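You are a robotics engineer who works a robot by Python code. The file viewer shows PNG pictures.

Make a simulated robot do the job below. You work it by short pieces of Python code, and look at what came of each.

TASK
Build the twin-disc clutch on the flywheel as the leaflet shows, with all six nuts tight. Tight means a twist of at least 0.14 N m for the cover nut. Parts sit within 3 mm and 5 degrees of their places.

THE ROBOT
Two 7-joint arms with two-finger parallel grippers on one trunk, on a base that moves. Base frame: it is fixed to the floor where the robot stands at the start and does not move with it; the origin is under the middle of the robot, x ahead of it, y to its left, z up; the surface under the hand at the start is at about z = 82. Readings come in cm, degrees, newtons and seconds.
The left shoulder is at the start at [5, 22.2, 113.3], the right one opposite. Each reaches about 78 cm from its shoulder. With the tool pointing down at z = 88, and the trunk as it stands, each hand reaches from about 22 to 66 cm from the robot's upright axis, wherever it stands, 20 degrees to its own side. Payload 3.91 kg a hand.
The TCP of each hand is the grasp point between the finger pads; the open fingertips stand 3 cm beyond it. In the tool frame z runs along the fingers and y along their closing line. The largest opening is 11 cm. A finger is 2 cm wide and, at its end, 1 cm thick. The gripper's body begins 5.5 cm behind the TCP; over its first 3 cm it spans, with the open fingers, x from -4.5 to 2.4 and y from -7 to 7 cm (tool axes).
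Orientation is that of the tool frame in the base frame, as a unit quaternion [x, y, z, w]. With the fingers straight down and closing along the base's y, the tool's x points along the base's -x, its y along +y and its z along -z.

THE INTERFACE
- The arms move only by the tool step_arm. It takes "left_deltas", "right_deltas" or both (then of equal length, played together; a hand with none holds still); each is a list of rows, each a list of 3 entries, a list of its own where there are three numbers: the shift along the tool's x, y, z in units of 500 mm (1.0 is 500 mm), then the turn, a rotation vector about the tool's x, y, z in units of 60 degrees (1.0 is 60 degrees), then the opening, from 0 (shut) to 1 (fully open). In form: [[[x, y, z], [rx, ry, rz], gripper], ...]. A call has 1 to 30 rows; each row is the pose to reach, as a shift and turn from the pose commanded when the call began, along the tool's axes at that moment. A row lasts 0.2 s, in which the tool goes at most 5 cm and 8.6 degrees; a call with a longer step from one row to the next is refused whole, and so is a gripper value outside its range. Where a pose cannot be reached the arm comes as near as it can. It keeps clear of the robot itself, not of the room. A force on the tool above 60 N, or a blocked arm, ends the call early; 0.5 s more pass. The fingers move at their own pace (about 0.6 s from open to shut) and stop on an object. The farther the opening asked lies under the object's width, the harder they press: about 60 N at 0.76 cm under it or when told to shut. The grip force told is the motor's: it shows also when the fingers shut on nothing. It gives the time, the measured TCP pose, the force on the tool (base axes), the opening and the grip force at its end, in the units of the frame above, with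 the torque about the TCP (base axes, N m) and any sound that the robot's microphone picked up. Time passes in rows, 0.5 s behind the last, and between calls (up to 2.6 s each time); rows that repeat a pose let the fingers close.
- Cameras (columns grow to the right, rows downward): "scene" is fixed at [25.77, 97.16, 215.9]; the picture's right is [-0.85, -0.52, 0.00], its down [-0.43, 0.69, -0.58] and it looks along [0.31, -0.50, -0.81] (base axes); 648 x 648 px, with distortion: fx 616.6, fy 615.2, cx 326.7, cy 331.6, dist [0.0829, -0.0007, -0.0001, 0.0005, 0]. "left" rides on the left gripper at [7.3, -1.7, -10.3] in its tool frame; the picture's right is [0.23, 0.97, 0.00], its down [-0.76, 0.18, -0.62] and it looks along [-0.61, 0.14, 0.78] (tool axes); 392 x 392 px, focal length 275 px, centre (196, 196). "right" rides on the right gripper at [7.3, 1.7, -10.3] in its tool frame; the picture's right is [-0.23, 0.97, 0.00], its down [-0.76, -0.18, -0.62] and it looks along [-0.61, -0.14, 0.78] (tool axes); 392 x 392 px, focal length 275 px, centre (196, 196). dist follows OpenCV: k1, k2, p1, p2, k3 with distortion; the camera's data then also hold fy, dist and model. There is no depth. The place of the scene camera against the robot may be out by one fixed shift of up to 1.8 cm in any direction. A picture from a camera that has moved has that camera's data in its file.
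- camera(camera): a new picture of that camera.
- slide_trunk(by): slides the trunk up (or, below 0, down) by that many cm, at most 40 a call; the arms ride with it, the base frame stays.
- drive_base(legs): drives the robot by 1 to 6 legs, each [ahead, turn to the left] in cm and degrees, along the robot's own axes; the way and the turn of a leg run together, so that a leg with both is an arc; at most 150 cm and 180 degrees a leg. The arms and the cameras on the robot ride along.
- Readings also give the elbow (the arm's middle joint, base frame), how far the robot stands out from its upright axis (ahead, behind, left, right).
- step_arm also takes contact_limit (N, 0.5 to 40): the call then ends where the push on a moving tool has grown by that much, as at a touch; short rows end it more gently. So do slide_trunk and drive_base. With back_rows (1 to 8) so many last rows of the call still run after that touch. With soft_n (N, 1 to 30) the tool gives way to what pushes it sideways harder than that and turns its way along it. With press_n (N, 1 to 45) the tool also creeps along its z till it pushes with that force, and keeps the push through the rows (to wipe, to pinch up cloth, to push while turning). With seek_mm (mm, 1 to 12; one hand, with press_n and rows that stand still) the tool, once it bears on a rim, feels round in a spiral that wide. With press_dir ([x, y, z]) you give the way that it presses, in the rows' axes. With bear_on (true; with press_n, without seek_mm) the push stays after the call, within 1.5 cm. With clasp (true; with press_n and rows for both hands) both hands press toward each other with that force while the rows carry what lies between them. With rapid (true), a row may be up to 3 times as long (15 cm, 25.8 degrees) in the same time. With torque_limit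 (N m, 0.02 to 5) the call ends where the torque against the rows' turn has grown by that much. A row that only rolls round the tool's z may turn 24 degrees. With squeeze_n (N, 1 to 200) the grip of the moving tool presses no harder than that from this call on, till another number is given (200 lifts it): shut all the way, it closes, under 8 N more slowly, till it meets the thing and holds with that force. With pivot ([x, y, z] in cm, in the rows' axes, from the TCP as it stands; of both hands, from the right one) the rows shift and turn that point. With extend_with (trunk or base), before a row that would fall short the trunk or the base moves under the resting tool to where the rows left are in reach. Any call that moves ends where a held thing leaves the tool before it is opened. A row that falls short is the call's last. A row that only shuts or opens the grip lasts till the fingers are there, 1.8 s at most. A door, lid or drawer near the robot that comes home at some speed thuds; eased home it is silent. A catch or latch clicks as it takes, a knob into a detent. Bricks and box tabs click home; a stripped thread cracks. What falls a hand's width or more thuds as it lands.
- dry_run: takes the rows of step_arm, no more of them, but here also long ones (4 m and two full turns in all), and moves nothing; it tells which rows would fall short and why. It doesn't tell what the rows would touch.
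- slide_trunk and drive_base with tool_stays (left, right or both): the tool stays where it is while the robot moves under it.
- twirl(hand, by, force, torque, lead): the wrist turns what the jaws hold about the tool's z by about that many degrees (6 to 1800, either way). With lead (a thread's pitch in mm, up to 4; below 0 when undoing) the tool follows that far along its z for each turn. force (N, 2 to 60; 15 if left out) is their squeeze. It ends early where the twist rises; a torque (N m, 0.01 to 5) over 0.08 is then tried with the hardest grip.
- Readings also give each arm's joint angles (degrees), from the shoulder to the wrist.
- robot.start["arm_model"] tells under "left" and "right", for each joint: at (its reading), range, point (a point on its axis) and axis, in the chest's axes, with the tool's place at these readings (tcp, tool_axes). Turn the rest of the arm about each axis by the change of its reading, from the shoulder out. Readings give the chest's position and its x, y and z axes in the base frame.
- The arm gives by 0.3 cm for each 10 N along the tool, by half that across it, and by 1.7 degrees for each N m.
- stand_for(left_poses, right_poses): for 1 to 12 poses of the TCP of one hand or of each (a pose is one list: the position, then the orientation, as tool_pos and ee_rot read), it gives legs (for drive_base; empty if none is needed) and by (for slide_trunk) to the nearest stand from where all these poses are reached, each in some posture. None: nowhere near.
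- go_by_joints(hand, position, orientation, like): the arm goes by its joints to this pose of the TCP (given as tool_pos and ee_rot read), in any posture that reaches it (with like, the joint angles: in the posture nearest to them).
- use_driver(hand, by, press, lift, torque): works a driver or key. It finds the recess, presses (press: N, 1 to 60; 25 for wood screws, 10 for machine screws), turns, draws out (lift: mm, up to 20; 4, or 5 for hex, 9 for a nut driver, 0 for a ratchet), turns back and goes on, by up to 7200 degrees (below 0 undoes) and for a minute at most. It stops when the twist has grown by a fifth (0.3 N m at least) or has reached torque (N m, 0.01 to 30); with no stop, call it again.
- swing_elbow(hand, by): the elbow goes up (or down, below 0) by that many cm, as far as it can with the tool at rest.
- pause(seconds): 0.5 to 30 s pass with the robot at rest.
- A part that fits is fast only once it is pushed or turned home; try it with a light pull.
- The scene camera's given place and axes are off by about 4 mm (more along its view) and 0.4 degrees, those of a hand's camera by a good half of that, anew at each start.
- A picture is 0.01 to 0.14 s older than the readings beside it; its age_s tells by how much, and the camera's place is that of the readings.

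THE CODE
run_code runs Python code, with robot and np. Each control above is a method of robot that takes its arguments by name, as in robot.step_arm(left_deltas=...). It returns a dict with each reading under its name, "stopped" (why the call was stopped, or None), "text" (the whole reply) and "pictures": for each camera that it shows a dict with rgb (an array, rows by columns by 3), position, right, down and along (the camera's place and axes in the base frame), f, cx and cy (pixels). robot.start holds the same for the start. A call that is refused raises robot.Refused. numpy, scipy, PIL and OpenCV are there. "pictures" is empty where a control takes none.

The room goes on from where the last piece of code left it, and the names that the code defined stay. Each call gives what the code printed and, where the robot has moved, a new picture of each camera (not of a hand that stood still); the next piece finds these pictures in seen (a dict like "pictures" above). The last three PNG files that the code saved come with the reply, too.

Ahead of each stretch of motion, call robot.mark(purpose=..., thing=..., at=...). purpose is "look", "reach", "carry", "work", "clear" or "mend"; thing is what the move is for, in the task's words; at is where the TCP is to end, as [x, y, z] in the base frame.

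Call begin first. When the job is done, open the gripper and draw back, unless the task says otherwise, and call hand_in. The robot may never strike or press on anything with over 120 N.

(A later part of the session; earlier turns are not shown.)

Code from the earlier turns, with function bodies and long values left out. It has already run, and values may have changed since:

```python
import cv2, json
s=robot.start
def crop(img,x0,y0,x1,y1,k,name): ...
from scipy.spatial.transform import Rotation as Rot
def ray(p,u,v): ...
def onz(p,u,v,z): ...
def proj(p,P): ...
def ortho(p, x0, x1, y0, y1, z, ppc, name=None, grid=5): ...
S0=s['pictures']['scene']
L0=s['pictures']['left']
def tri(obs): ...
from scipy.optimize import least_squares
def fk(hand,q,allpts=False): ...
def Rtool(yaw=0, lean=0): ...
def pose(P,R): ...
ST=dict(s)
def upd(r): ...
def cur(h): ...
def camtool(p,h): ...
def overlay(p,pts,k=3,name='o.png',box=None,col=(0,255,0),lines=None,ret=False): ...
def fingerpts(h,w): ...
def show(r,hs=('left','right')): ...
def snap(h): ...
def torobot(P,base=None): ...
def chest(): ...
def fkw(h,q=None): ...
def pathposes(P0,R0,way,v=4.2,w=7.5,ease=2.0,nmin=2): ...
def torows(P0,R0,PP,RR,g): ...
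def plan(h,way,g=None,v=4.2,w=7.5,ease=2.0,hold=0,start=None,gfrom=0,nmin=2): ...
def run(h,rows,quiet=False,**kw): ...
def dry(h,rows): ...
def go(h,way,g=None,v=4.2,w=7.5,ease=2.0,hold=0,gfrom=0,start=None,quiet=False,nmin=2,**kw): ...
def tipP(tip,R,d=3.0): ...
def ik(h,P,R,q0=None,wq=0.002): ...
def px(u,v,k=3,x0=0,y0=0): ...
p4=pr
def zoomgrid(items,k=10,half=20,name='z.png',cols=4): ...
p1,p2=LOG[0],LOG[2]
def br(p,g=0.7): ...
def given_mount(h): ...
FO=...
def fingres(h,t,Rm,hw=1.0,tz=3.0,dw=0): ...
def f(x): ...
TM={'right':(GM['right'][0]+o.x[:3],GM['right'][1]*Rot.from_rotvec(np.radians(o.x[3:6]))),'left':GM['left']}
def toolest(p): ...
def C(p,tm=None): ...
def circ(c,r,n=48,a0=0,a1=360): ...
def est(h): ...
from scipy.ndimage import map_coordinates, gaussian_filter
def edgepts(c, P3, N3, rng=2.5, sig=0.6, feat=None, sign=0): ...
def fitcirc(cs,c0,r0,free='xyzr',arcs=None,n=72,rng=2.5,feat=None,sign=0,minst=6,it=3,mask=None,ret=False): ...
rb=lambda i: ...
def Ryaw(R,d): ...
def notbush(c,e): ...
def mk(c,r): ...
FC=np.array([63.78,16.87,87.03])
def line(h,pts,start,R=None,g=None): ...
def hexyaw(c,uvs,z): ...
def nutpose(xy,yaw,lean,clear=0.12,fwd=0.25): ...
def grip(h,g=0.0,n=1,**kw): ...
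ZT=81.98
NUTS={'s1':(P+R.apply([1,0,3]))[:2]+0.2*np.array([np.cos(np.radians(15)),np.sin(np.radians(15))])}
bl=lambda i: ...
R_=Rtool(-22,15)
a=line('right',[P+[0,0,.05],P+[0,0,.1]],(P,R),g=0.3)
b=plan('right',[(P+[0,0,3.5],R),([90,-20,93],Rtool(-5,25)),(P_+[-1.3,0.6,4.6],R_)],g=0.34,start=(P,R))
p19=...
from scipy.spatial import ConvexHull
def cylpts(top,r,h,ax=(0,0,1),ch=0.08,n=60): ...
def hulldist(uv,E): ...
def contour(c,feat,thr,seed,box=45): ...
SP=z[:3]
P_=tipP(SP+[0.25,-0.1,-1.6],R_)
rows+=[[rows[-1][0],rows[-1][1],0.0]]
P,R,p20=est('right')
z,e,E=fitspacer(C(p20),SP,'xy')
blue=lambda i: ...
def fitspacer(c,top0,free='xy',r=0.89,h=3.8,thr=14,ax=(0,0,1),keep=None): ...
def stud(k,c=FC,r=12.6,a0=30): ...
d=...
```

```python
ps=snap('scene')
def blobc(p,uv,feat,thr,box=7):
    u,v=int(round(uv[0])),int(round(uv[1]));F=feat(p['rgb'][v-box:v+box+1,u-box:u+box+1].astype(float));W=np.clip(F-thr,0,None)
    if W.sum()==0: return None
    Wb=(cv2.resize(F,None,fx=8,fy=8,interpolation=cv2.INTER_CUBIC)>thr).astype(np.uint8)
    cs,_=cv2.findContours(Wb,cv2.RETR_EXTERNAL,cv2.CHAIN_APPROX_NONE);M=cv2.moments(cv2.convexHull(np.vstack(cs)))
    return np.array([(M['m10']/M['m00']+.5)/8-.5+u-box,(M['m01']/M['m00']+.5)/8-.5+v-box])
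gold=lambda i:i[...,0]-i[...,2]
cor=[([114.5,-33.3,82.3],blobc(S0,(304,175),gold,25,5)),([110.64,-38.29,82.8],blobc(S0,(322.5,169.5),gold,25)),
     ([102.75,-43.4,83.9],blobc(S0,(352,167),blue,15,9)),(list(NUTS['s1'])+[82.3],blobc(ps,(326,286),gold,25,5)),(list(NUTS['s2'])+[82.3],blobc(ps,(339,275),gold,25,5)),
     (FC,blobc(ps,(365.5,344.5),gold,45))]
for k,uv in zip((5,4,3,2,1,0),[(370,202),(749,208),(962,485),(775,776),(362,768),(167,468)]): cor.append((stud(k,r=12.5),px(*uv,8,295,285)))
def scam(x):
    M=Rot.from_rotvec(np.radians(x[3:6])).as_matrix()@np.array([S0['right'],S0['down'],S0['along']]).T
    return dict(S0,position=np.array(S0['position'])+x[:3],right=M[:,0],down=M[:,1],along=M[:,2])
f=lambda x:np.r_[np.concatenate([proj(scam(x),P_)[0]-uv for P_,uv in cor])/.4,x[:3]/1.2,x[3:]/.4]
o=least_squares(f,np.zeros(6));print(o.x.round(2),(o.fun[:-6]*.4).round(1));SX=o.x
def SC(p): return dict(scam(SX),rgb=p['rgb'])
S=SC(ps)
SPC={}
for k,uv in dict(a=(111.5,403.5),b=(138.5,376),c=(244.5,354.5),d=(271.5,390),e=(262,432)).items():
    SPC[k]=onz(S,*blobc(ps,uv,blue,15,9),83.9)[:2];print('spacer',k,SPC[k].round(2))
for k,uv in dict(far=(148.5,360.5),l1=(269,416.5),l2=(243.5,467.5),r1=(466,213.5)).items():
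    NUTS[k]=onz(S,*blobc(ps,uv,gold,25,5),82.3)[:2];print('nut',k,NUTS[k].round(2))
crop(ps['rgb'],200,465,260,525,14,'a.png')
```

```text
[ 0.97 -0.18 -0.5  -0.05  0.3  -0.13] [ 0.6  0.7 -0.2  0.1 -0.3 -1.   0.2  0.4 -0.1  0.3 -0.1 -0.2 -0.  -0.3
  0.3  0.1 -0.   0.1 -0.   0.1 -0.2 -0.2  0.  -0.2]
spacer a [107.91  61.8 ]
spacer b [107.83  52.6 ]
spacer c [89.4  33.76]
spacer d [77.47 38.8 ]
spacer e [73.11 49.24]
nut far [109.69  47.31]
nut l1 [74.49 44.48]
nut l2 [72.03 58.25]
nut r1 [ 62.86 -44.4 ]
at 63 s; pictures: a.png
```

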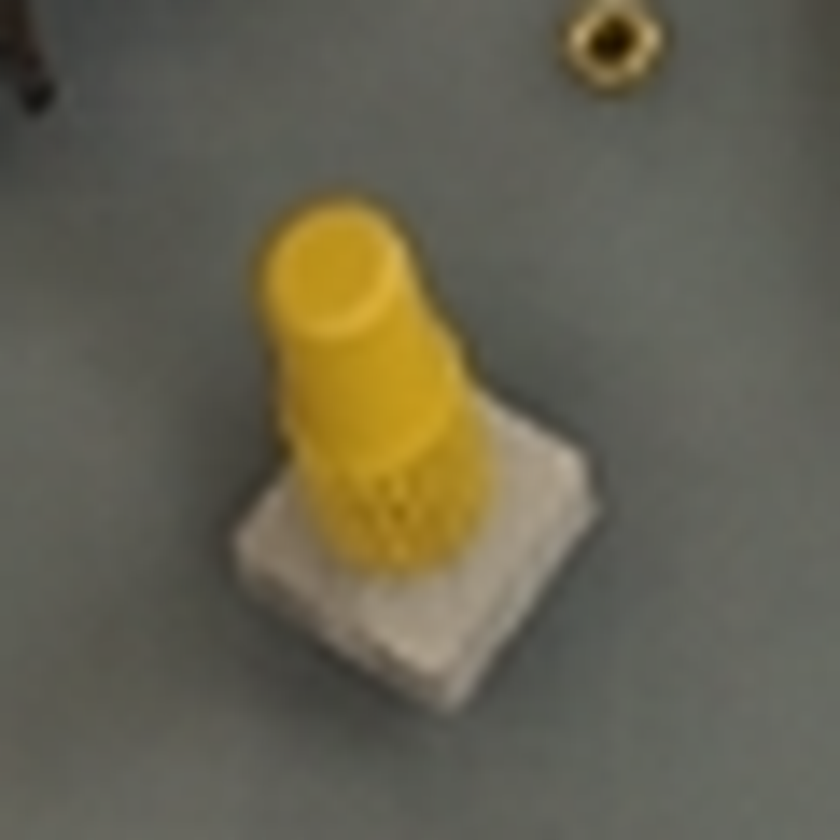

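```python
q=lambda u,v:px(u,v,14,200,465)
b1=onz(S,*q(452,716),ZT);b2=onz(S,*q(602,510),ZT);print(b1,b2)
def zat(c,uv,xy):
    d=ray(c,*uv);o_=np.array(c['position']);t=((np.array(xy)-o_[:2])@d[:2])/(d[:2]@d[:2]);return o_+t*d
print(zat(S,q(432,678),b1[:2]),zat(S,q(590,468),b2[:2]))
zb=83.5;m=(onz(S,*q(232,540),zb)+onz(S,*q(592,468),zb))/2;print(m,zat(S,q(335,265),m[:2]))
print('disc',fitcirc([S,C(dict(L0,P=np.array(s['left_tool_pos']),R=Rot.from_quat(s['left_ee_rot']),h='left'))],[58.6,48.7,84.5],10.75,'xyzr',n=180,rng=3,feat=gold,sign=-1,minst=4))
zoomgrid([(ps,315,458),(ps,178,431)],k=6,half=62,name='a.png')
```

```text
[67.70319    68.35958611 81.98      ] [67.65274904 64.52747878 81.98      ]
[67.75877066 68.43947241 83.80012818] [67.65206375 64.52661483 83.79386339]
[69.75915735 66.34295378 83.5       ] [69.73847574 66.31395332 93.1754162 ]
disc (array([59.263, 47.842, 83.633, 10.818]), (175, 0.17))
at 63 s; pictures: a.png
```

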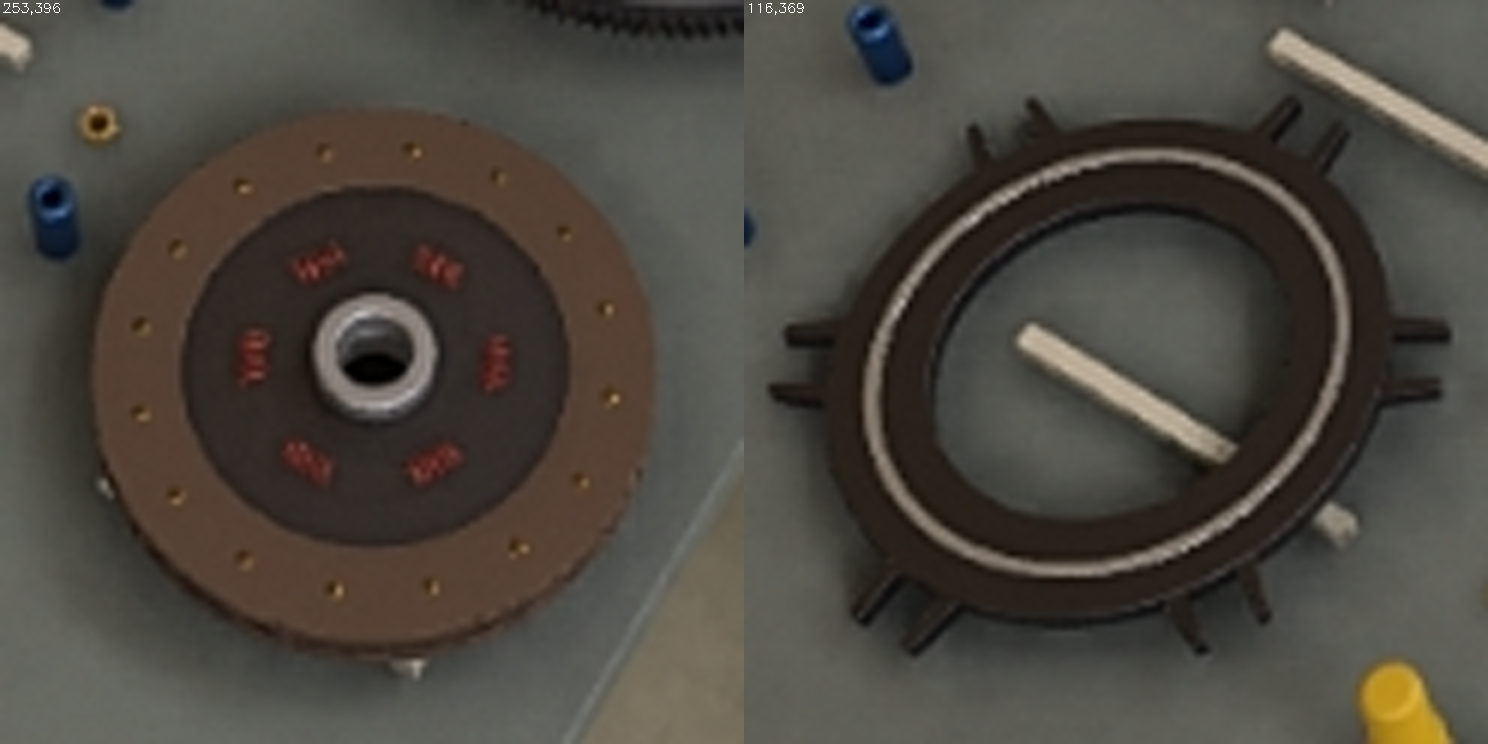

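```python
z,e,E=fitspacer(C(p20),[102.6,-43.45,85.85],'xyz',r=0.888,h=3.89,thr=8);P,R=toolest(p20)
print(z,e,R.inv().apply(z[:3]-P))
def fromrobot(p,base=None):
    x,y,hd=base or ST['robot x, y, heading'];return Rot.from_euler('z',hd,degrees=True).apply(p)+[x,y,0]
Pt=fromrobot([36,-21,101]);Rt=Ryaw(R,22+57.7-5)
rows=plan('right',[(P+[-1,0.3,5],R),([86,-24,97],Ryaw(R,30)),(Pt,Rt)],start=(P,R))
d=dry('right',rows)
if 'every row' in d['text']:
    robot.mark(purpose='carry',thing='spacer',at=Pt.tolist())
    r=run('right',rows)
    P,R,p21=est('right')
    overlay(C(p21),np.array([stud(k,r=12.5)+[0,0,z] for k in range(6) for z in (0,5.7)]),3,'b.png',(0,0,392,260))
```

```text
[102.596 -43.514  85.751   0.888   3.89    0.      0.   ] 0.2 [-0.11882249 -0.02051691  1.00024603]
dry 18 every row is in reach
t 66.8 stopped: None | base [27.0, -19.47, 57.7] chest z 102.57
  right [64.11, -0.3, 100.81] [-0.436, 0.89, 0.055, 0.118] F [-0.3, -0.8, -0.3] T [0.01, -0.04, 0.01] w 1.7 g 20.2 q [110.5, 55.7, -76.2, 123.8, -77.4, 105.0, -105.0] elb [77.89, -25.91, 109.38]
  * right joints allow a turn about the tool's z of [280.0, -60.0]
  * stops so far 1
at 67 s; pictures: scene, right, b.png
```

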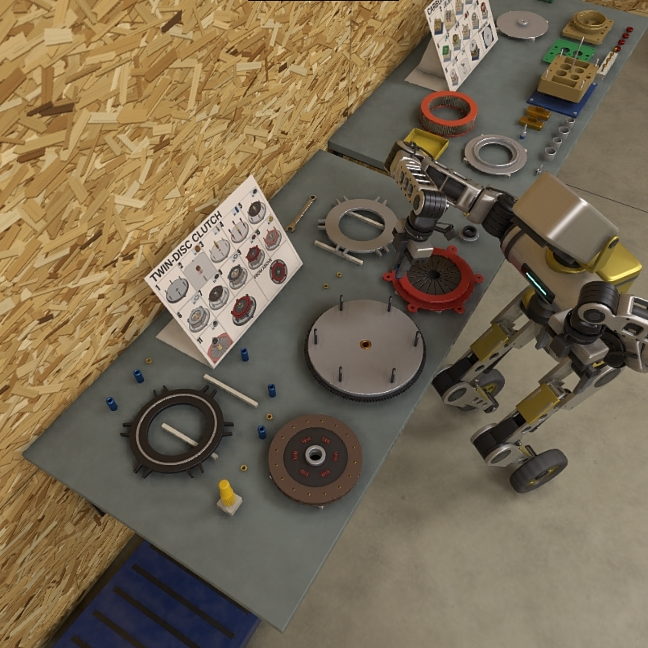

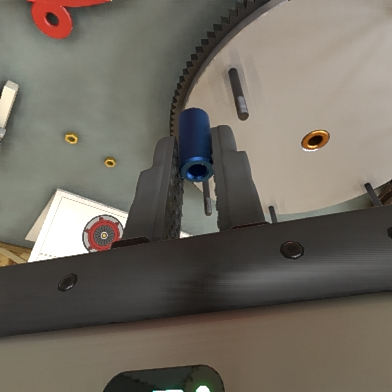

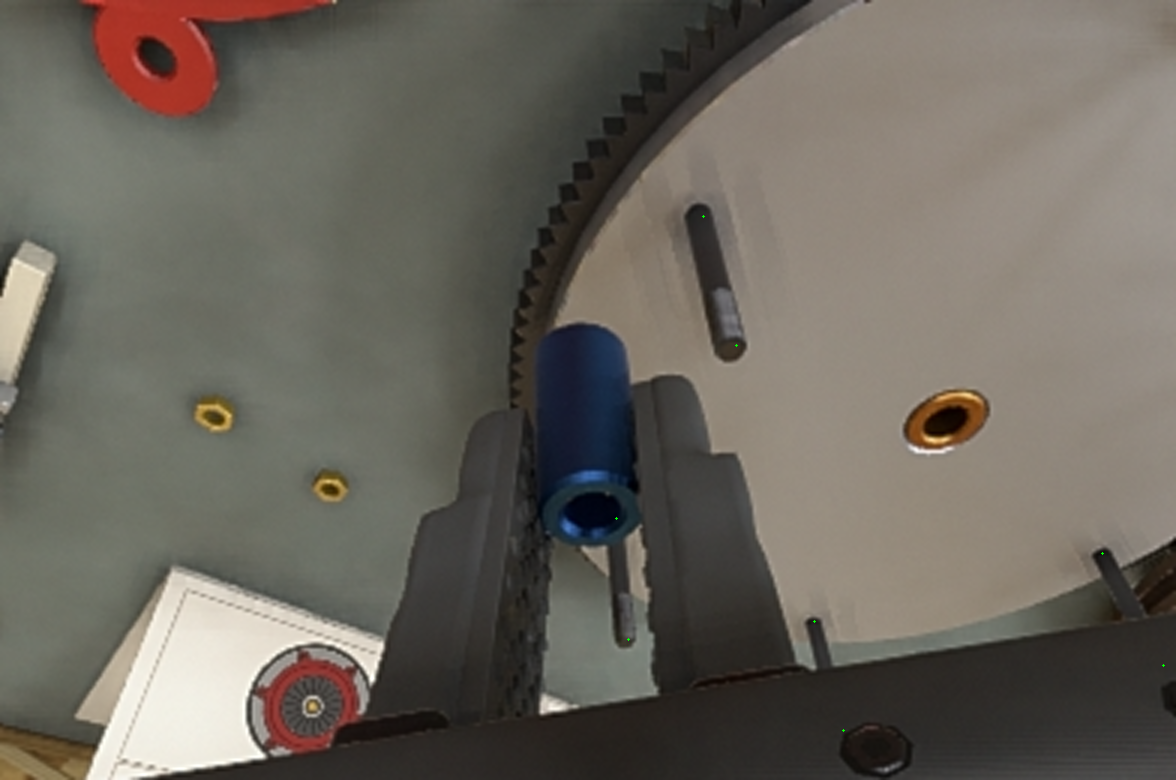

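```python
robot.mark(purpose='reach',thing='alignment tool',at=[69.7,66.4,93])
r=upd(robot.drive_base(legs=[[0,33.7],[61.5,0],[0,-136.4]]));show(r);print(r['chest position'],r['stands out'])
P,R,pl=est('left')
overlay(C(pl),None,3,'b.png',(0,0,392,260))
```

```text
t 77.3 stopped: None | base [25.14, 40.14, -42.7] chest z 102.47
  left [59.36, 40.26, 110.17] [0.367, 0.93, -0.001, 0.0] F [0.3, 0.1, 0.2] T [-0.02, -0.03, -0.03] w 11.0 g 0.1 q [2.4, 131.3, 41.5, 118.5, -32.7, 98.6, -131.3] elb [59.19, 68.46, 123.21]
  right [37.47, 0.67, 100.82] [0.405, 0.905, -0.054, 0.118] F [0.3, 0.5, -0.3] T [0.0, 0.0, 0.02] w 1.7 g 20.1 q [110.3, 55.8, -76.0, 124.0, -77.4, 104.9, -104.9] elb [10.04, -8.46, 109.3]
  * stops so far 1
[25.27, 40.24, 102.47] [39.0, 29.3, 51.0, 52.1]
at 77 s; pictures: scene, right, left, b.png
```

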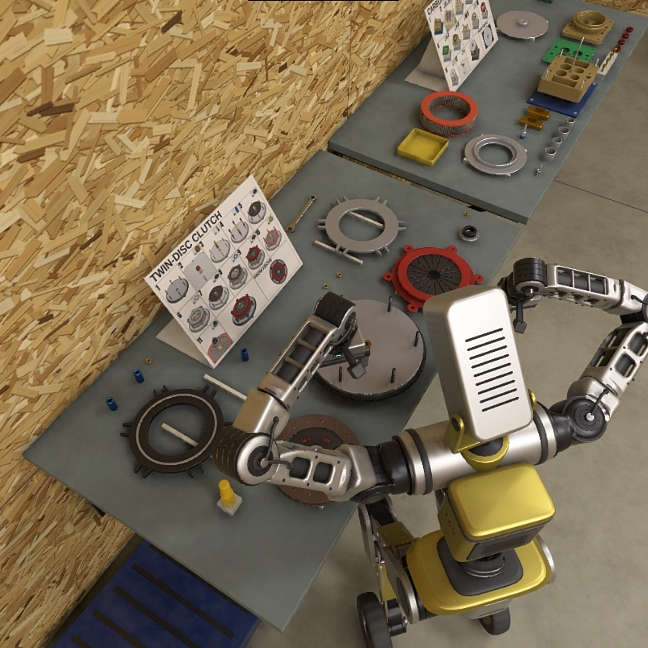

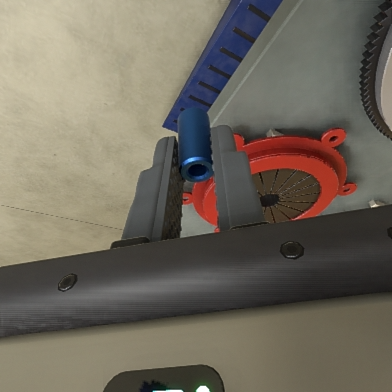

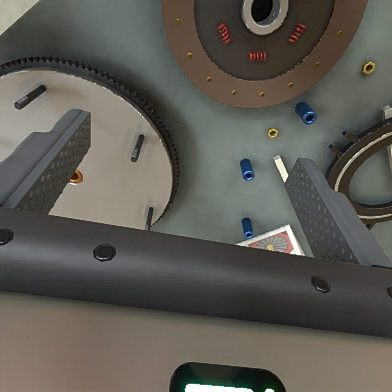

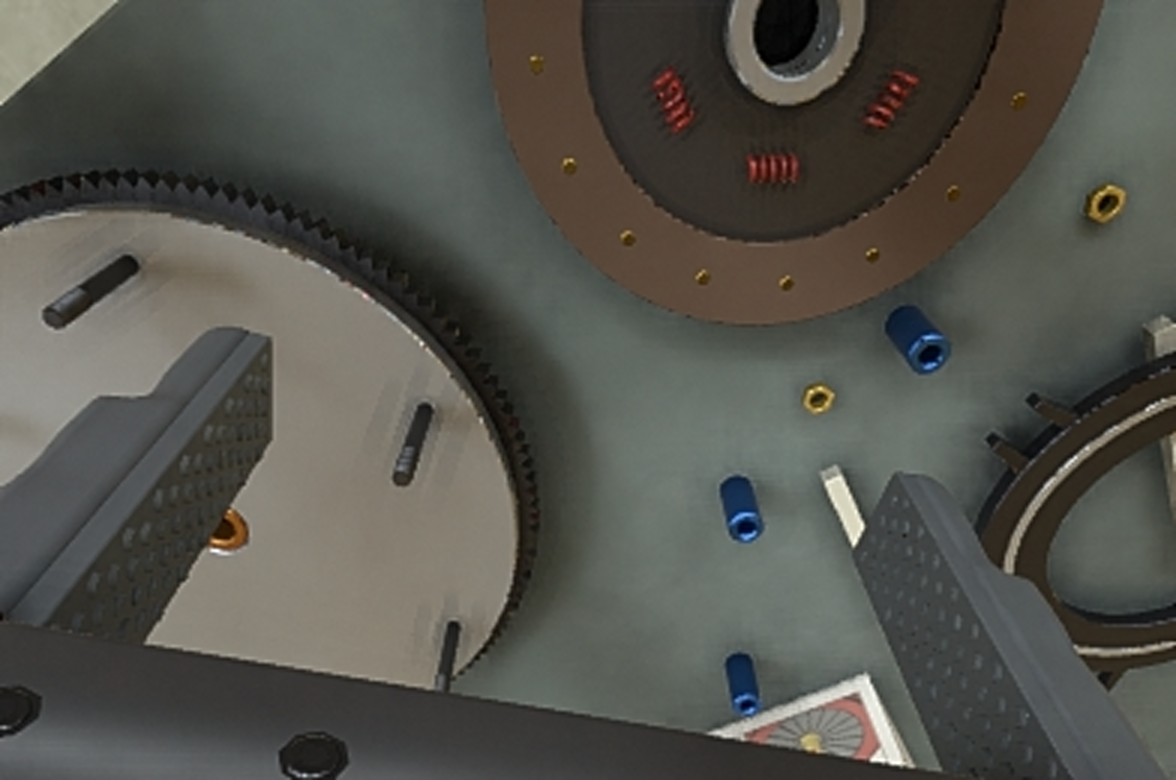

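```python
pl0=pl
zoomgrid([(br(pl),85,129),(br(pl),296,172)],k=12,half=25,name='a.png',cols=2)
AT=np.array([69.72,66.35,93.3])
for yaw in (0,20,40):
    R_=Rtool(yaw,0);P_=tipP(AT-[0,0,2.2],R_)
    print(yaw,ik('left',P_,R_,[80,125,-70,120,-90,100,-120]))
    dry('left',plan('left',[([66,58,104],Rtool(yaw*.6-15,0)),(P_+[0,0,5],R_),(P_,R_)],g=0.4))
```

```text
0 (array([  86.6,  129.8,  -65.4,  124.6,  -75.3,  106.7, -139.6]), np.float64(0.0), array([ 47.6,  82.7, 104.3]))
dry 11 every row is in reach
20 (array([  84.6,  130.4,  -64.6,  124.6,  -74.6,  105.3, -120. ]), np.float64(0.0), array([ 47.3,  82.6, 105. ]))
dry 12 every row is in reach
40 (array([  82.4,  131.1,  -63.9,  124.6,  -73.9,  103.7, -100.5]), np.float64(0.0), array([ 47. ,  82.6, 105.8]))
dry 15 every row is in reach
at 77 s; pictures: scene, a.png
```

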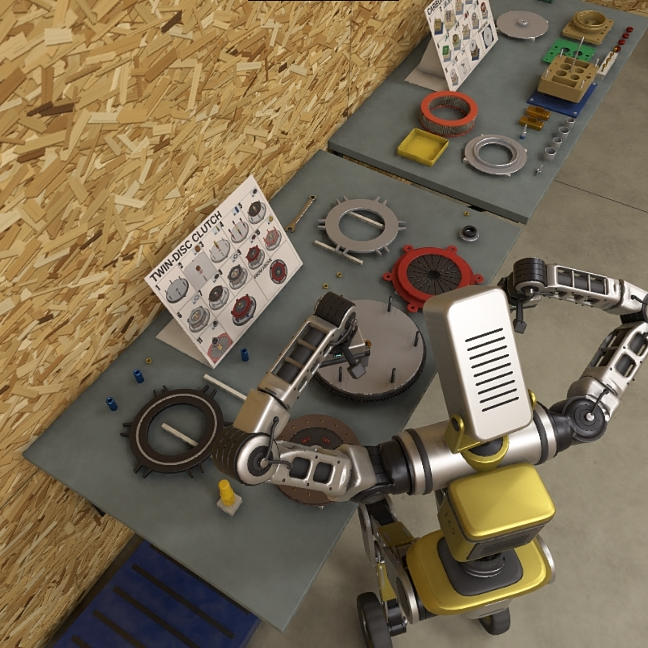

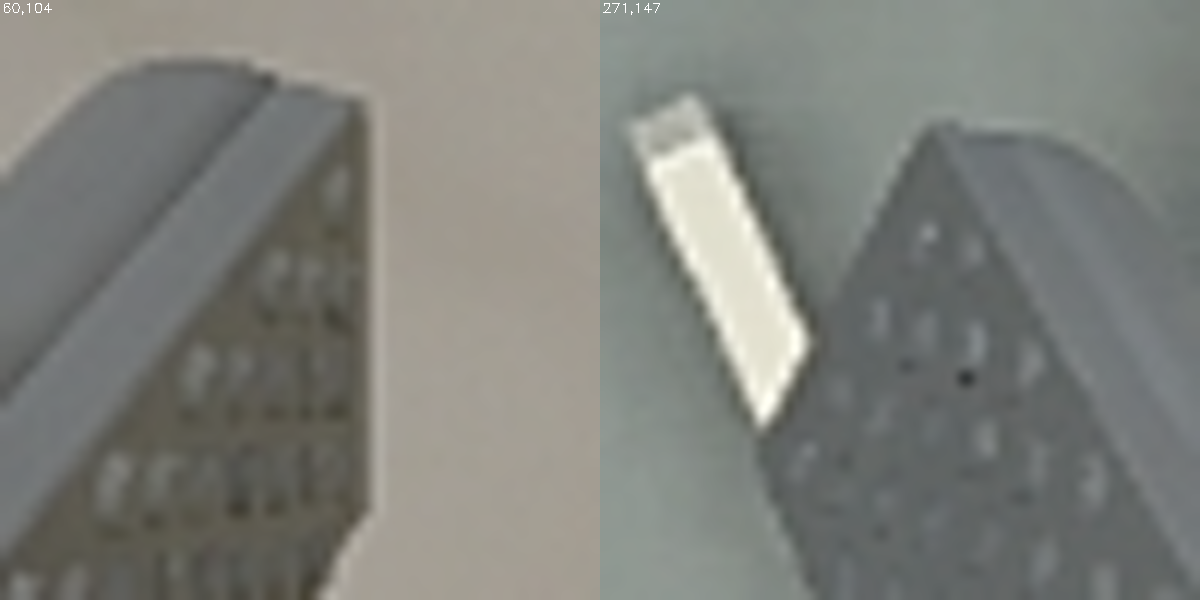

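```python
GM={h:given_mount(h) for h in('left','right')};print({h:GM[h][0].round(3) for h in GM})
FO['left']=[(11,-1,1,90.2,111.9),(11,-1,-1,90.5,145.9),(11,1,1,298.2,156.5),(11,1,-1,283.2,184.2)]
def calib(h):
    f=lambda x:np.r_[fingres(h,GM[h][0]+x[:3],GM[h][1]*Rot.from_rotvec(np.radians(x[3:6])),0.957+x[6],3+x[7],0.07+x[8])/0.4,x[:3]/0.25,x[3:6]/0.2,x[6]/0.02,x[7]/0.01,x[8]/0.02]
    o=least_squares(f,np.zeros(9));print(h,o.x.round(3),(GM[h][0]+o.x[:3]).round(3),(o.fun[:2*len(FO[h])]*.4).round(2))
    return GM[h][0]+o.x[:3],GM[h][1]*Rot.from_rotvec(np.radians(o.x[3:6]))
TM['left']=calib('left')
c=C(pl0)
for k,uv in dict(c=(247,227),d=(247,169),e=(306,113)).items():
    print(k,fitspacer(c,np.r_[SPC[k],ZT+3.89],'xy',r=.888,h=3.89,thr=8)[:2],SPC[k])
for k,uv in dict(l1=(272.5,132.5),l2=(368,67.5)).items(): print(k,onz(c,*blobc(pl0,uv,gold,30,9),82.3),NUTS[k])
print(fitcirc([c],FC,14.41,'xy',n=360,rng=3,sign=-1,minst=15))
R_=Rtool(0,0);P_=tipP(AT-[0,0,2.2],R_)
P,R=toolest(pl0)
r=go('left',[([66,58,104],Rtool(-15,0)),(P_+[0,0,5],R_)],g=0.4,start=(P,R))
P,R,p=est('left');q1=p
overlay(C(p),np.r_[circ(AT,1.1)],4,'b.png',(40,0,340,250))
```

```text
{'left': array([  7.371,  -1.647, -10.267]), 'right': array([  7.385,   1.737, -10.137])}
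left [-0.157 -0.029  0.131 -0.014 -0.014 -0.029  0.004 -0.     0.001] [  7.214  -1.676 -10.136] [ 0.06 -0.04 -0.04  0.07 -0.14  0.04  0.12 -0.07]
c (array([89.429, 33.764, 85.87 ,  0.888,  3.89 ,  0.   ,  0.   ]), np.float64(1.02)) [89.39608597 33.75568236]
d (array([77.153, 38.883, 85.87 ,  0.888,  3.89 ,  0.   ,  0.   ]), np.float64(1.35)) [77.47277492 38.79677578]
e (array([72.794, 49.515, 85.87 ,  0.888,  3.89 ,  0.   ,  0.   ]), np.float64(0.44)) [73.11491464 49.23659135]
l1 [74.37188409 44.68150734 82.3       ] [74.49366338 44.47725917]
l2 [71.88691228 58.51414027 82.3       ] [72.03044922 58.24877505]
(array([63.675, 17.027, 87.03 , 14.41 ]), (156, 0.2))
t 79.7 stopped: None | base [25.14, 40.14, -42.7] chest z 102.43
  left [69.66, 66.48, 99.24] [-0.002, 1.0, -0.002, 0.0] F [-0.8, -1.3, -0.3] T [0.03, -0.03, -0.02] w 4.41 g 0.1 q [66.1, 135.6, -48.9, 119.6, -63.0, 101.2, -144.1] elb [45.66, 81.61, 112.02]
  * left joints allow a turn about the tool's z of [30.0, -320.0]
  * stops so far 1
at 80 s; pictures: scene, left, b.png
```

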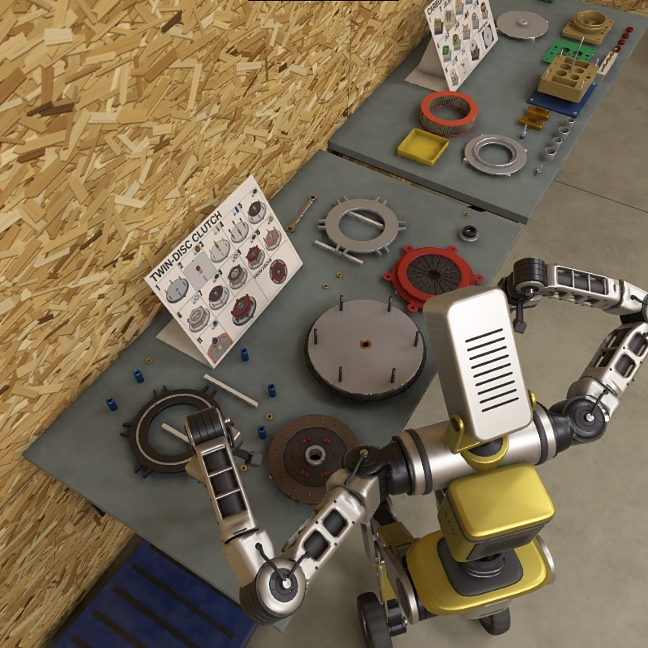

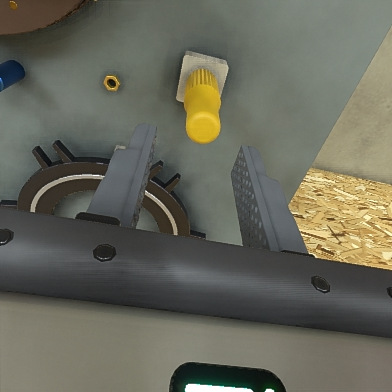

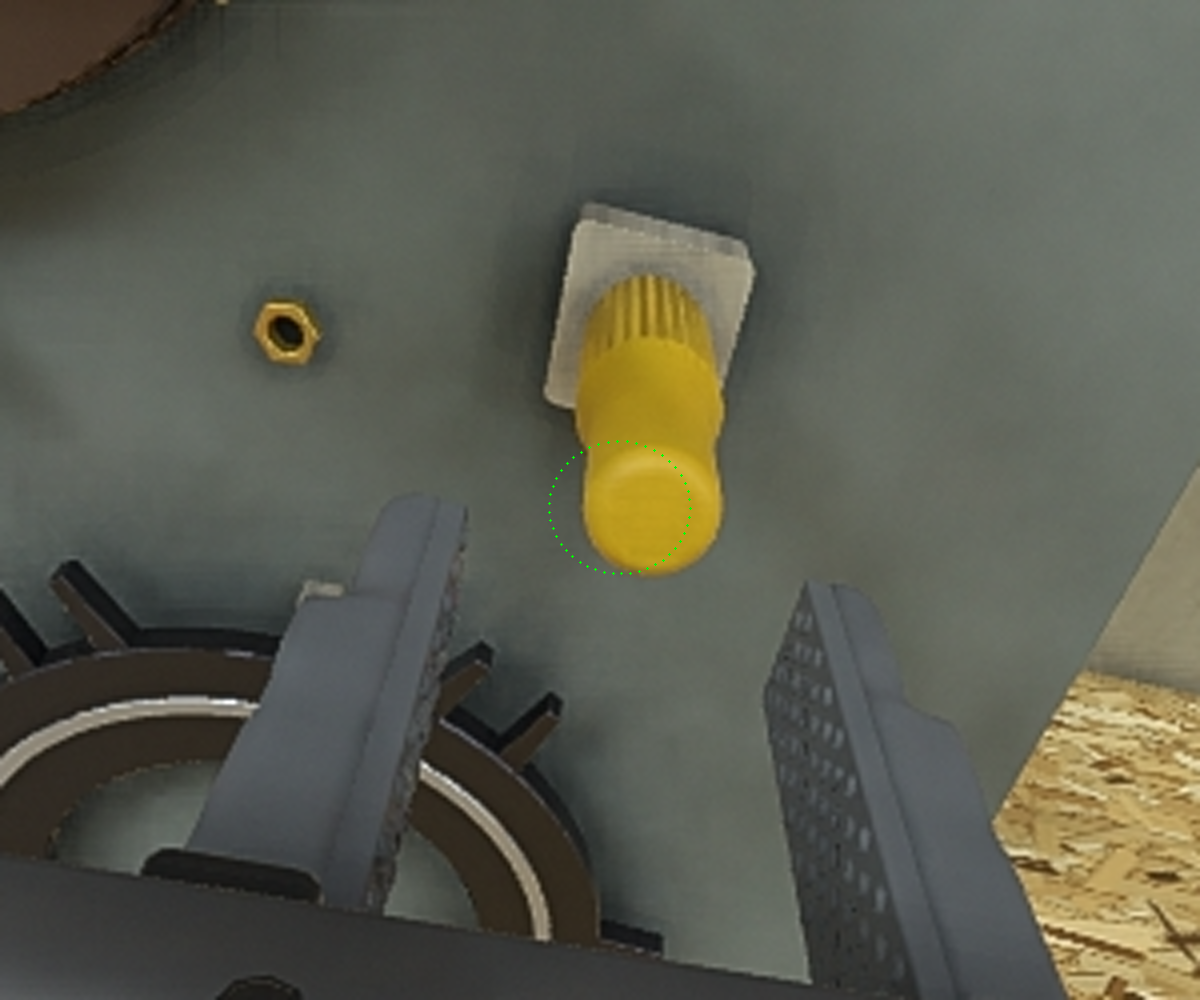

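```python
c=C(q1);q=lambda u,v:px(u,v,4,40,0)
cs_=[onz(c,*q(*uv),83.8) for uv in((575,219),(757,260),(541,403))];print(np.round(cs_,2));m=(cs_[1]+cs_[2])/2;print(m)
top=zat(c,q(653,513),m[:2]);print(top)
yel=lambda i:(i[...,0]-i[...,2])
E=contour(c,yel,55,q(650,450),60)
# surface of revolution: splined body and handle
def toolpts(xy,zt,ax=(0,0,1)):
    return cylpts([xy[0],xy[1],zt],1.05,3.0,ax,ch=0.2),cylpts([xy[0],xy[1],89.6],1.33,5.8,ax,ch=0.1)
print('base arc',fitcirc([c],[m[0],m[1],83.8],1.33,'xyr',arcs=[(110,250)],feat=yel,sign=-1))
print('top arc',fitcirc([c],top-[0,0,.15],1.05,'xyr',arcs=[(-100,100)],feat=yel,sign=-1))
A_,B_=toolpts(m,top[2])
zoomgrid([(q1,203,100),(q1,203,100,proj(c,np.r_[A_,B_]))],k=6,half=55,name='a.png')
```

```text
[[67.8  64.86 83.8 ]
 [67.67 68.84 83.8 ]
 [71.8  64.88 83.8 ]]
[69.73523242 66.86181165 83.8       ]
[69.72517662 66.89624604 93.12425527]
base arc (array([69.887, 66.936, 83.8  ,  1.383]), (72, 0.09))
top arc (array([69.766, 66.894, 92.974,  1.092]), (72, 0.05))
at 80 s; pictures: a.png
```

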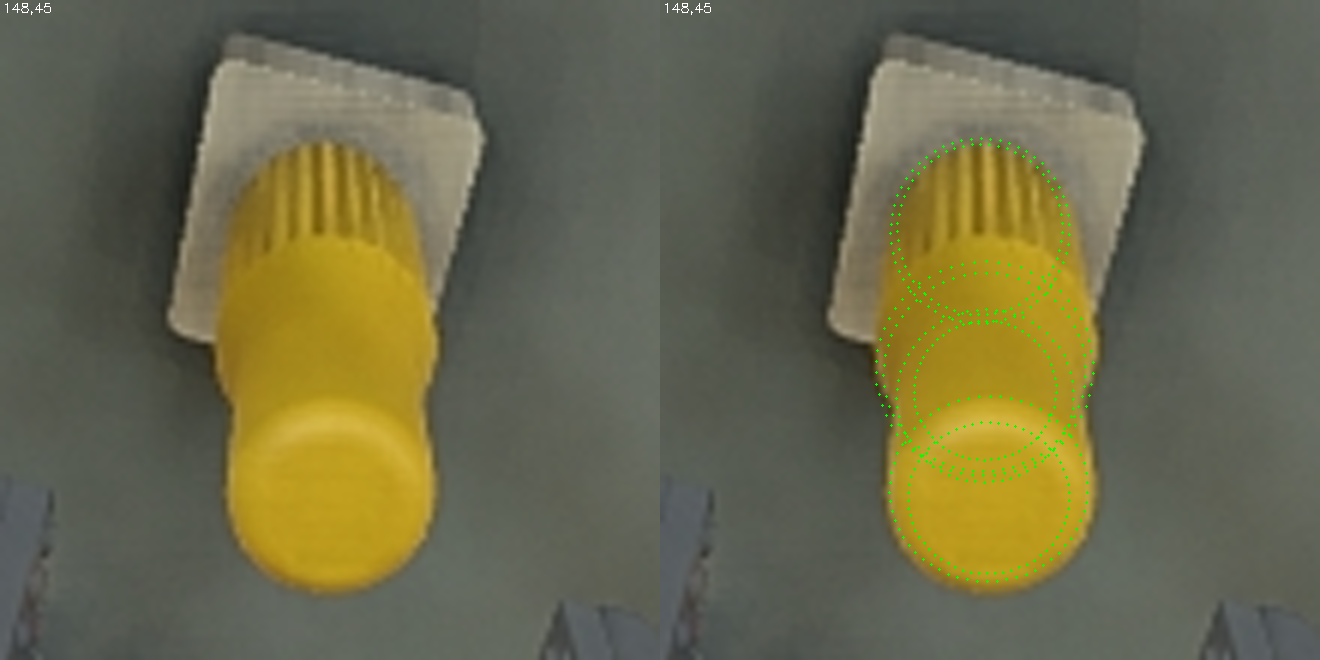

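```python
AT=np.array([69.77,66.9,93.13]);R_=Rtool(0,0);P_=tipP(AT-[0,0,2.1],R_)
rows=plan('left',[(P_+[0,0,2.6],R_),(P_,R_)],start=(P,R),v=2.5,nmin=3);rows+=[[rows[-1][0],rows[-1][1],0.0]]
r=run('left',rows,squeeze_n=30)
P,R,q2=est('left');print(P-P_);c=C(q2)
print('base arc',fitcirc([c],[69.8,66.9,83.8],1.38,'xy',arcs=[(110,250)],feat=yel,sign=-1))
print('top arc',fitcirc([c],[69.8,66.9,92.97],1.09,'xyz',arcs=[(-100,100)],feat=yel,sign=-1))
overlay(c,np.r_[circ(AT,1.09),circ([69.8,66.9,83.8],1.38)],4,'b.png',(40,0,340,250))
```

```text
t 82.4 stopped: None | base [25.14, 40.14, -42.7] chest z 102.43
  left [69.9, 66.84, 94.02] [0.0, 1.0, 0.003, 0.0] F [0.1, -0.6, 0.0] T [-0.03, 0.02, -0.02] w 2.04 g 27.5 q [68.7, 136.4, -60.4, 124.3, -69.5, 93.2, -144.8] elb [45.28, 81.79, 110.38]
  * left joints allow a turn about the tool's z of [30.0, -320.0]
  * stops so far 1
[ 0.09412125 -0.05810503 -0.01076458]
base arc (array([69.849, 66.981, 83.8  ,  1.38 ]), (72, 0.1))
top arc (array([70.263, 67.   , 92.436,  1.09 ]), (72, 0.19))
at 82 s; pictures: scene, left, b.png
```

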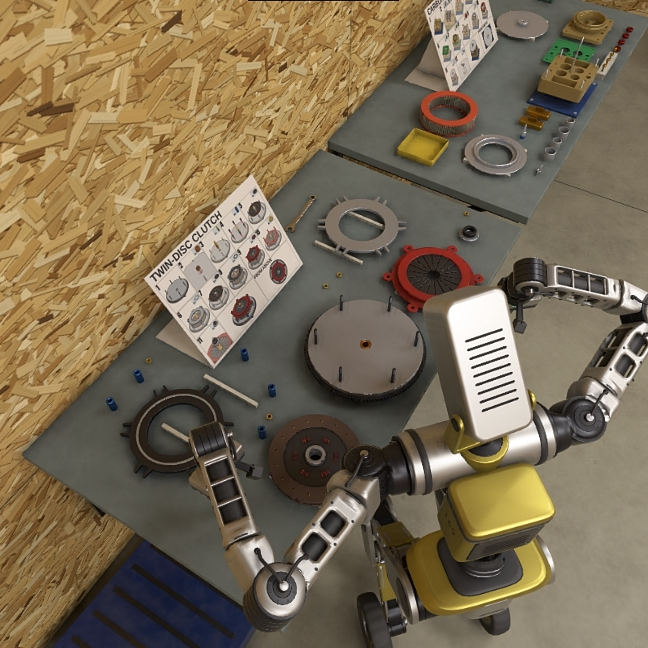

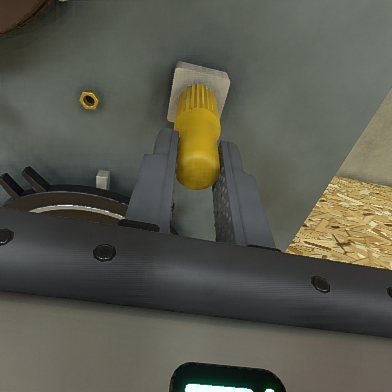

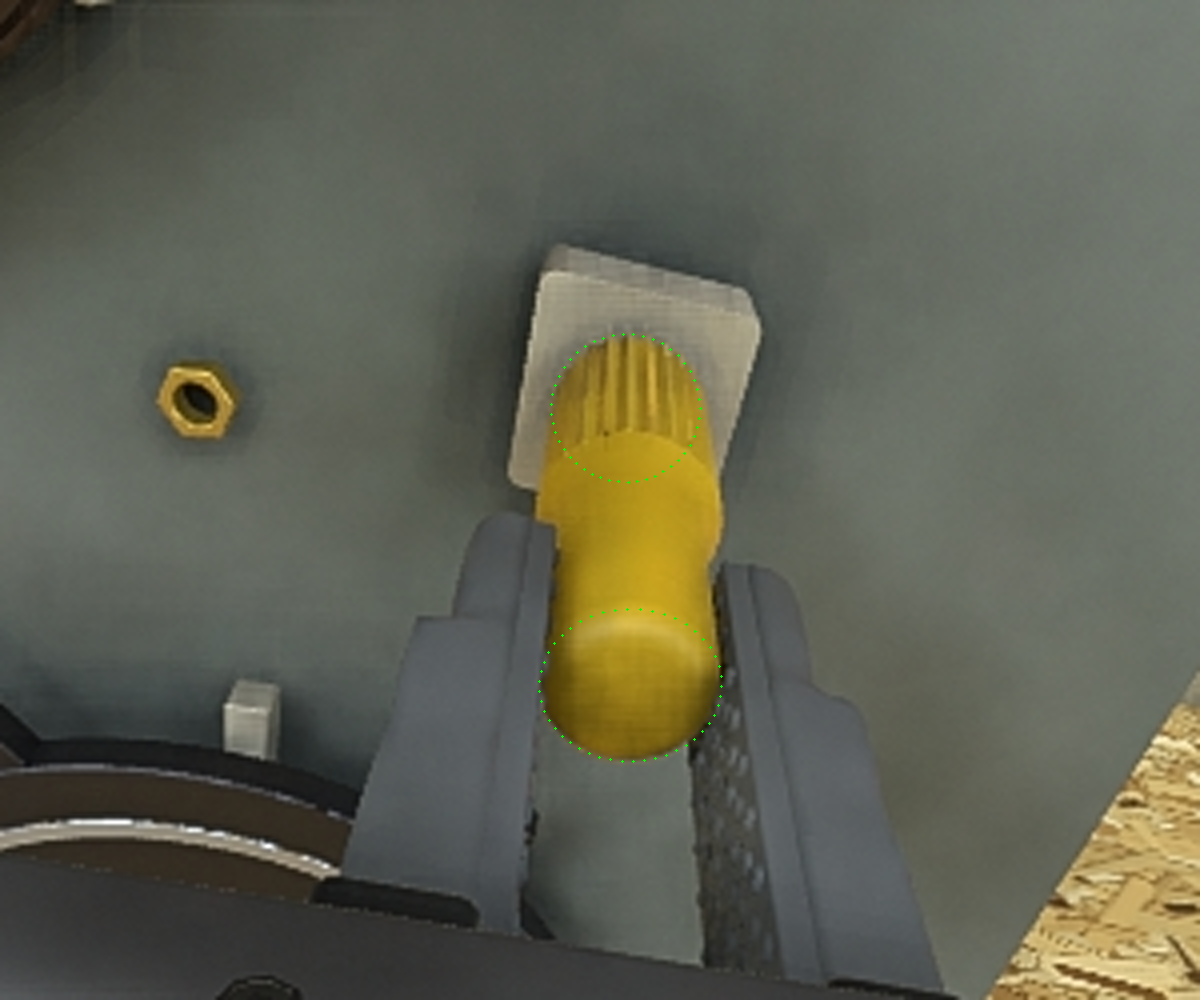

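```python
HT=R.inv().apply(np.array([69.85,66.98,83.8])-P);print(HT)
Rf=Ryaw(R,-50);T=FC+[0,0,4.2]-Rf.apply(HT)
way=[(P+[0,0,3.2],R),([70.2,60,102],Ryaw(R,-8)),([70,30,103],Ryaw(R,-38)),(T,Rf)]
rows=plan('left',way,start=(P,R));d=dry('left',rows)
if 'every row' in d['text']:
    robot.mark(purpose='carry',thing='alignment tool',at=(T-[0,0,4.2]).tolist())
    r=run('left',rows)
    P,R,q3=est('left');c=C(q3);print(P-T)
    overlay(c,np.r_[circ(FC,1.5),circ(P+R.apply(HT),1.38)],5,'b.png',(100,20,300,200))
```

```text
[ 0.01038533  0.08519025 10.21981799]
dry 16 left hand would fall short: row 14, 15, 16 (row 14: joint 2 at its end (1 is at the shoulder); short by 0.7 cm and 1.0 degrees; another posture of the arm reaches the last pose; with extend_with the robot looks for a place from which the rows are in reach)
at 82 s; pictures: scene
```

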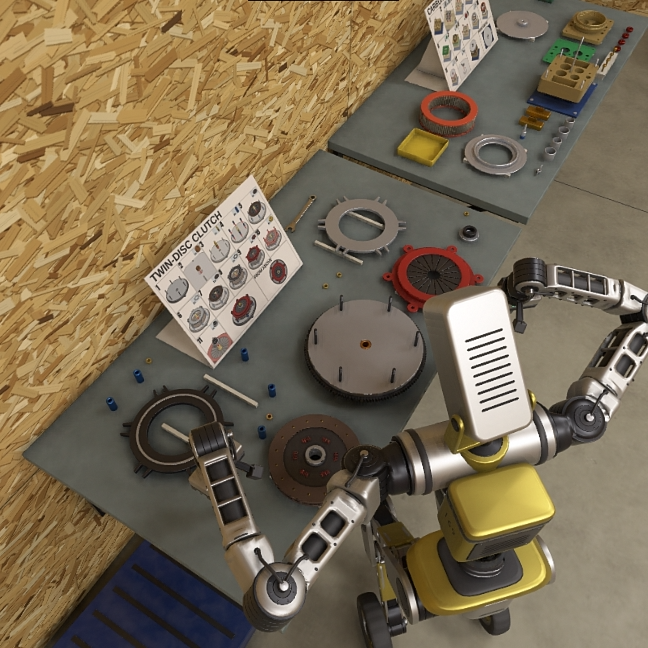

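```python
robot.mark(purpose='carry',thing='alignment tool',at=(T-[0,0,4.2]).tolist())
r=upd(robot.slide_trunk(by=10));show(r,('left',))
P,R,q3=est('left')
for zz in (103,101,99.5):
    way=[([70.2,58,zz],Ryaw(R,-8)),([70,36,max(zz,100.5)],Ryaw(R,-34)),(T+[3,6,0.3],Ryaw(R,-45)),(T,Rf)]
    rows=plan('left',way,start=(P,R));d=dry('left',rows)
overlay(C(q3),np.r_[circ(P+R.apply(HT),1.38)],5,'b.png',(100,20,300,200))
```

```text
t 84.2 stopped: None | base [25.14, 40.14, -42.7] chest z 112.65
  left [69.86, 66.87, 103.9] [0.0, 1.0, 0.003, 0.001] F [0.0, -0.1, -0.7] T [0.0, -0.02, -0.03] w 2.04 g 28.0 q [68.9, 136.3, -60.9, 124.5, -69.9, 92.8, -144.7] elb [45.17, 81.87, 120.57]
  * stops so far 1
dry 15 every row is in reach
dry 15 every row is in reach
dry 15 every row is in reach
at 84 s; pictures: scene, right, left, b.png
```

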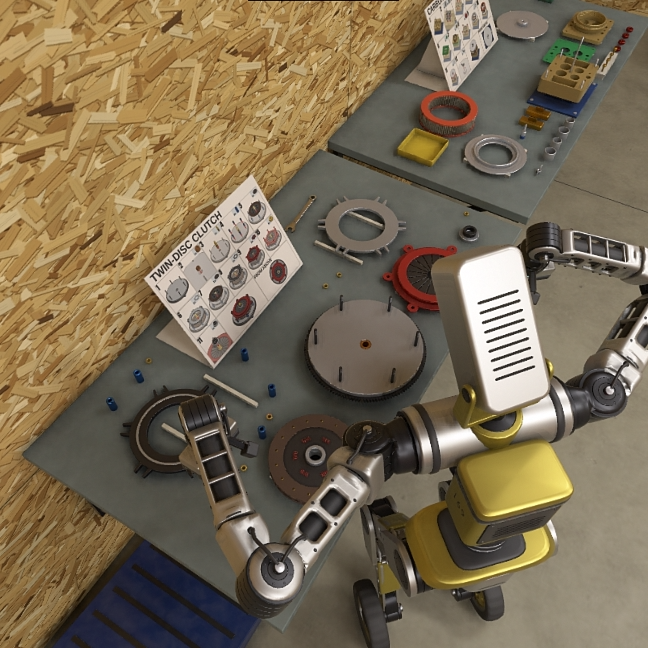

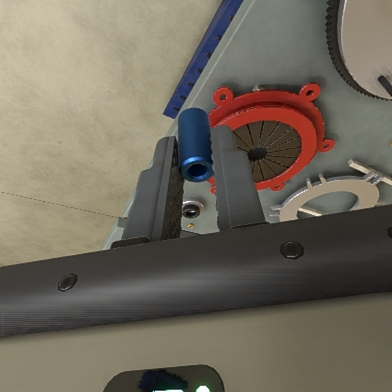

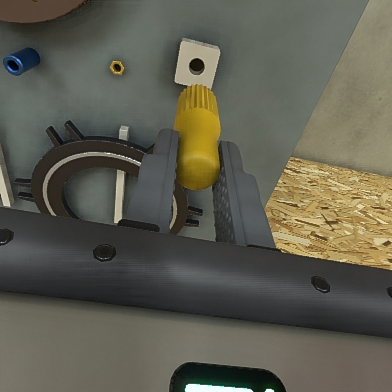

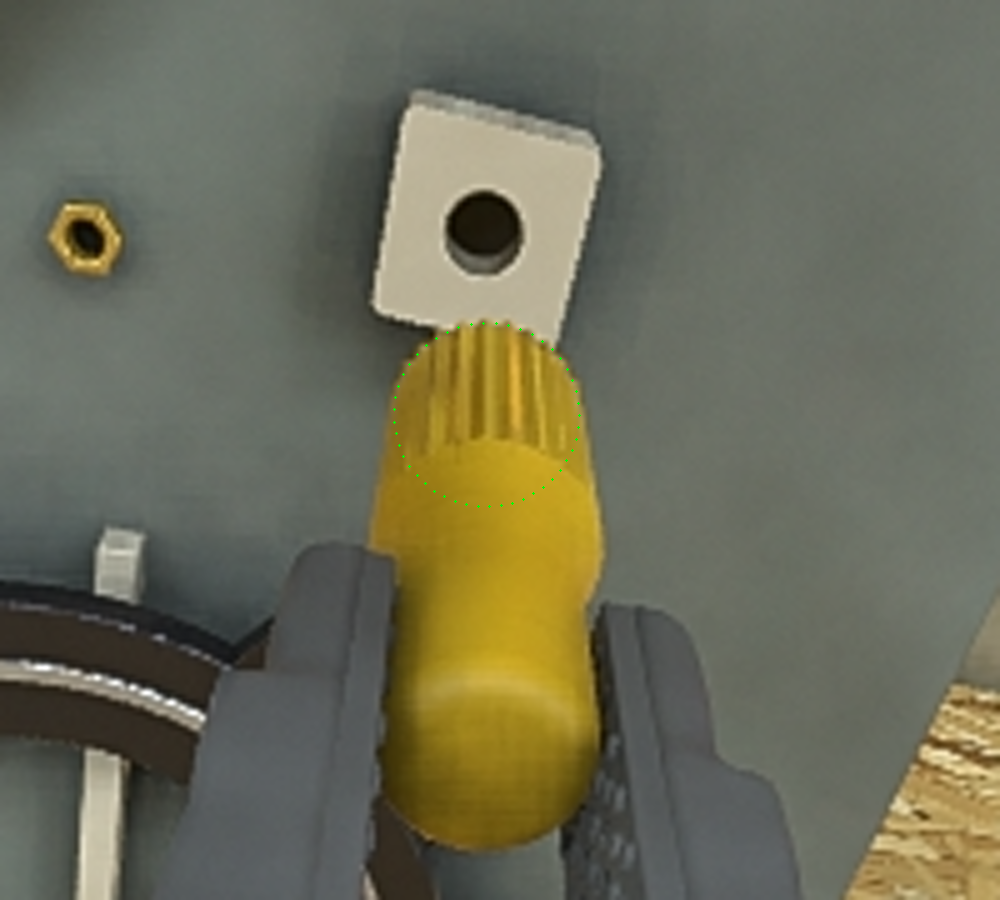

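```python
way=[([70.2,58,101.5],Ryaw(R,-8)),([70,36,101],Ryaw(R,-34)),(T+[3.6,6.2,0],Ryaw(R,-45)),(T,Rf)]
dry('left',plan('left',way+[([55,6,96],Rf)],start=(P,R)))
r=go('left',way,start=(P,R))
P,R,q4=est('left');c=C(q4);print(P-T)
overlay(c,np.r_[circ(FC,1.5),circ(P+R.apply(HT),1.38)],5,'b.png',(100,20,300,200))
```

```text
dry 18 every row is in reach
t 87.7 stopped: None | base [25.14, 40.14, -42.7] chest z 112.25
  left [63.57, 16.63, 101.38] [0.423, 0.906, 0.001, 0.003] F [0.5, -0.4, -0.1] T [-0.01, -0.02, 0.01] w 2.04 g 27.9 q [94.7, 27.7, -81.0, 95.9, -85.0, 100.9, -118.1] elb [72.03, 43.55, 114.9]
  * left joints allow a turn about the tool's z of [50.0, -290.0]
  * stops so far 1
[-0.08315467 -0.2102535  -0.06457963]
at 88 s; pictures: scene, left, b.png
```

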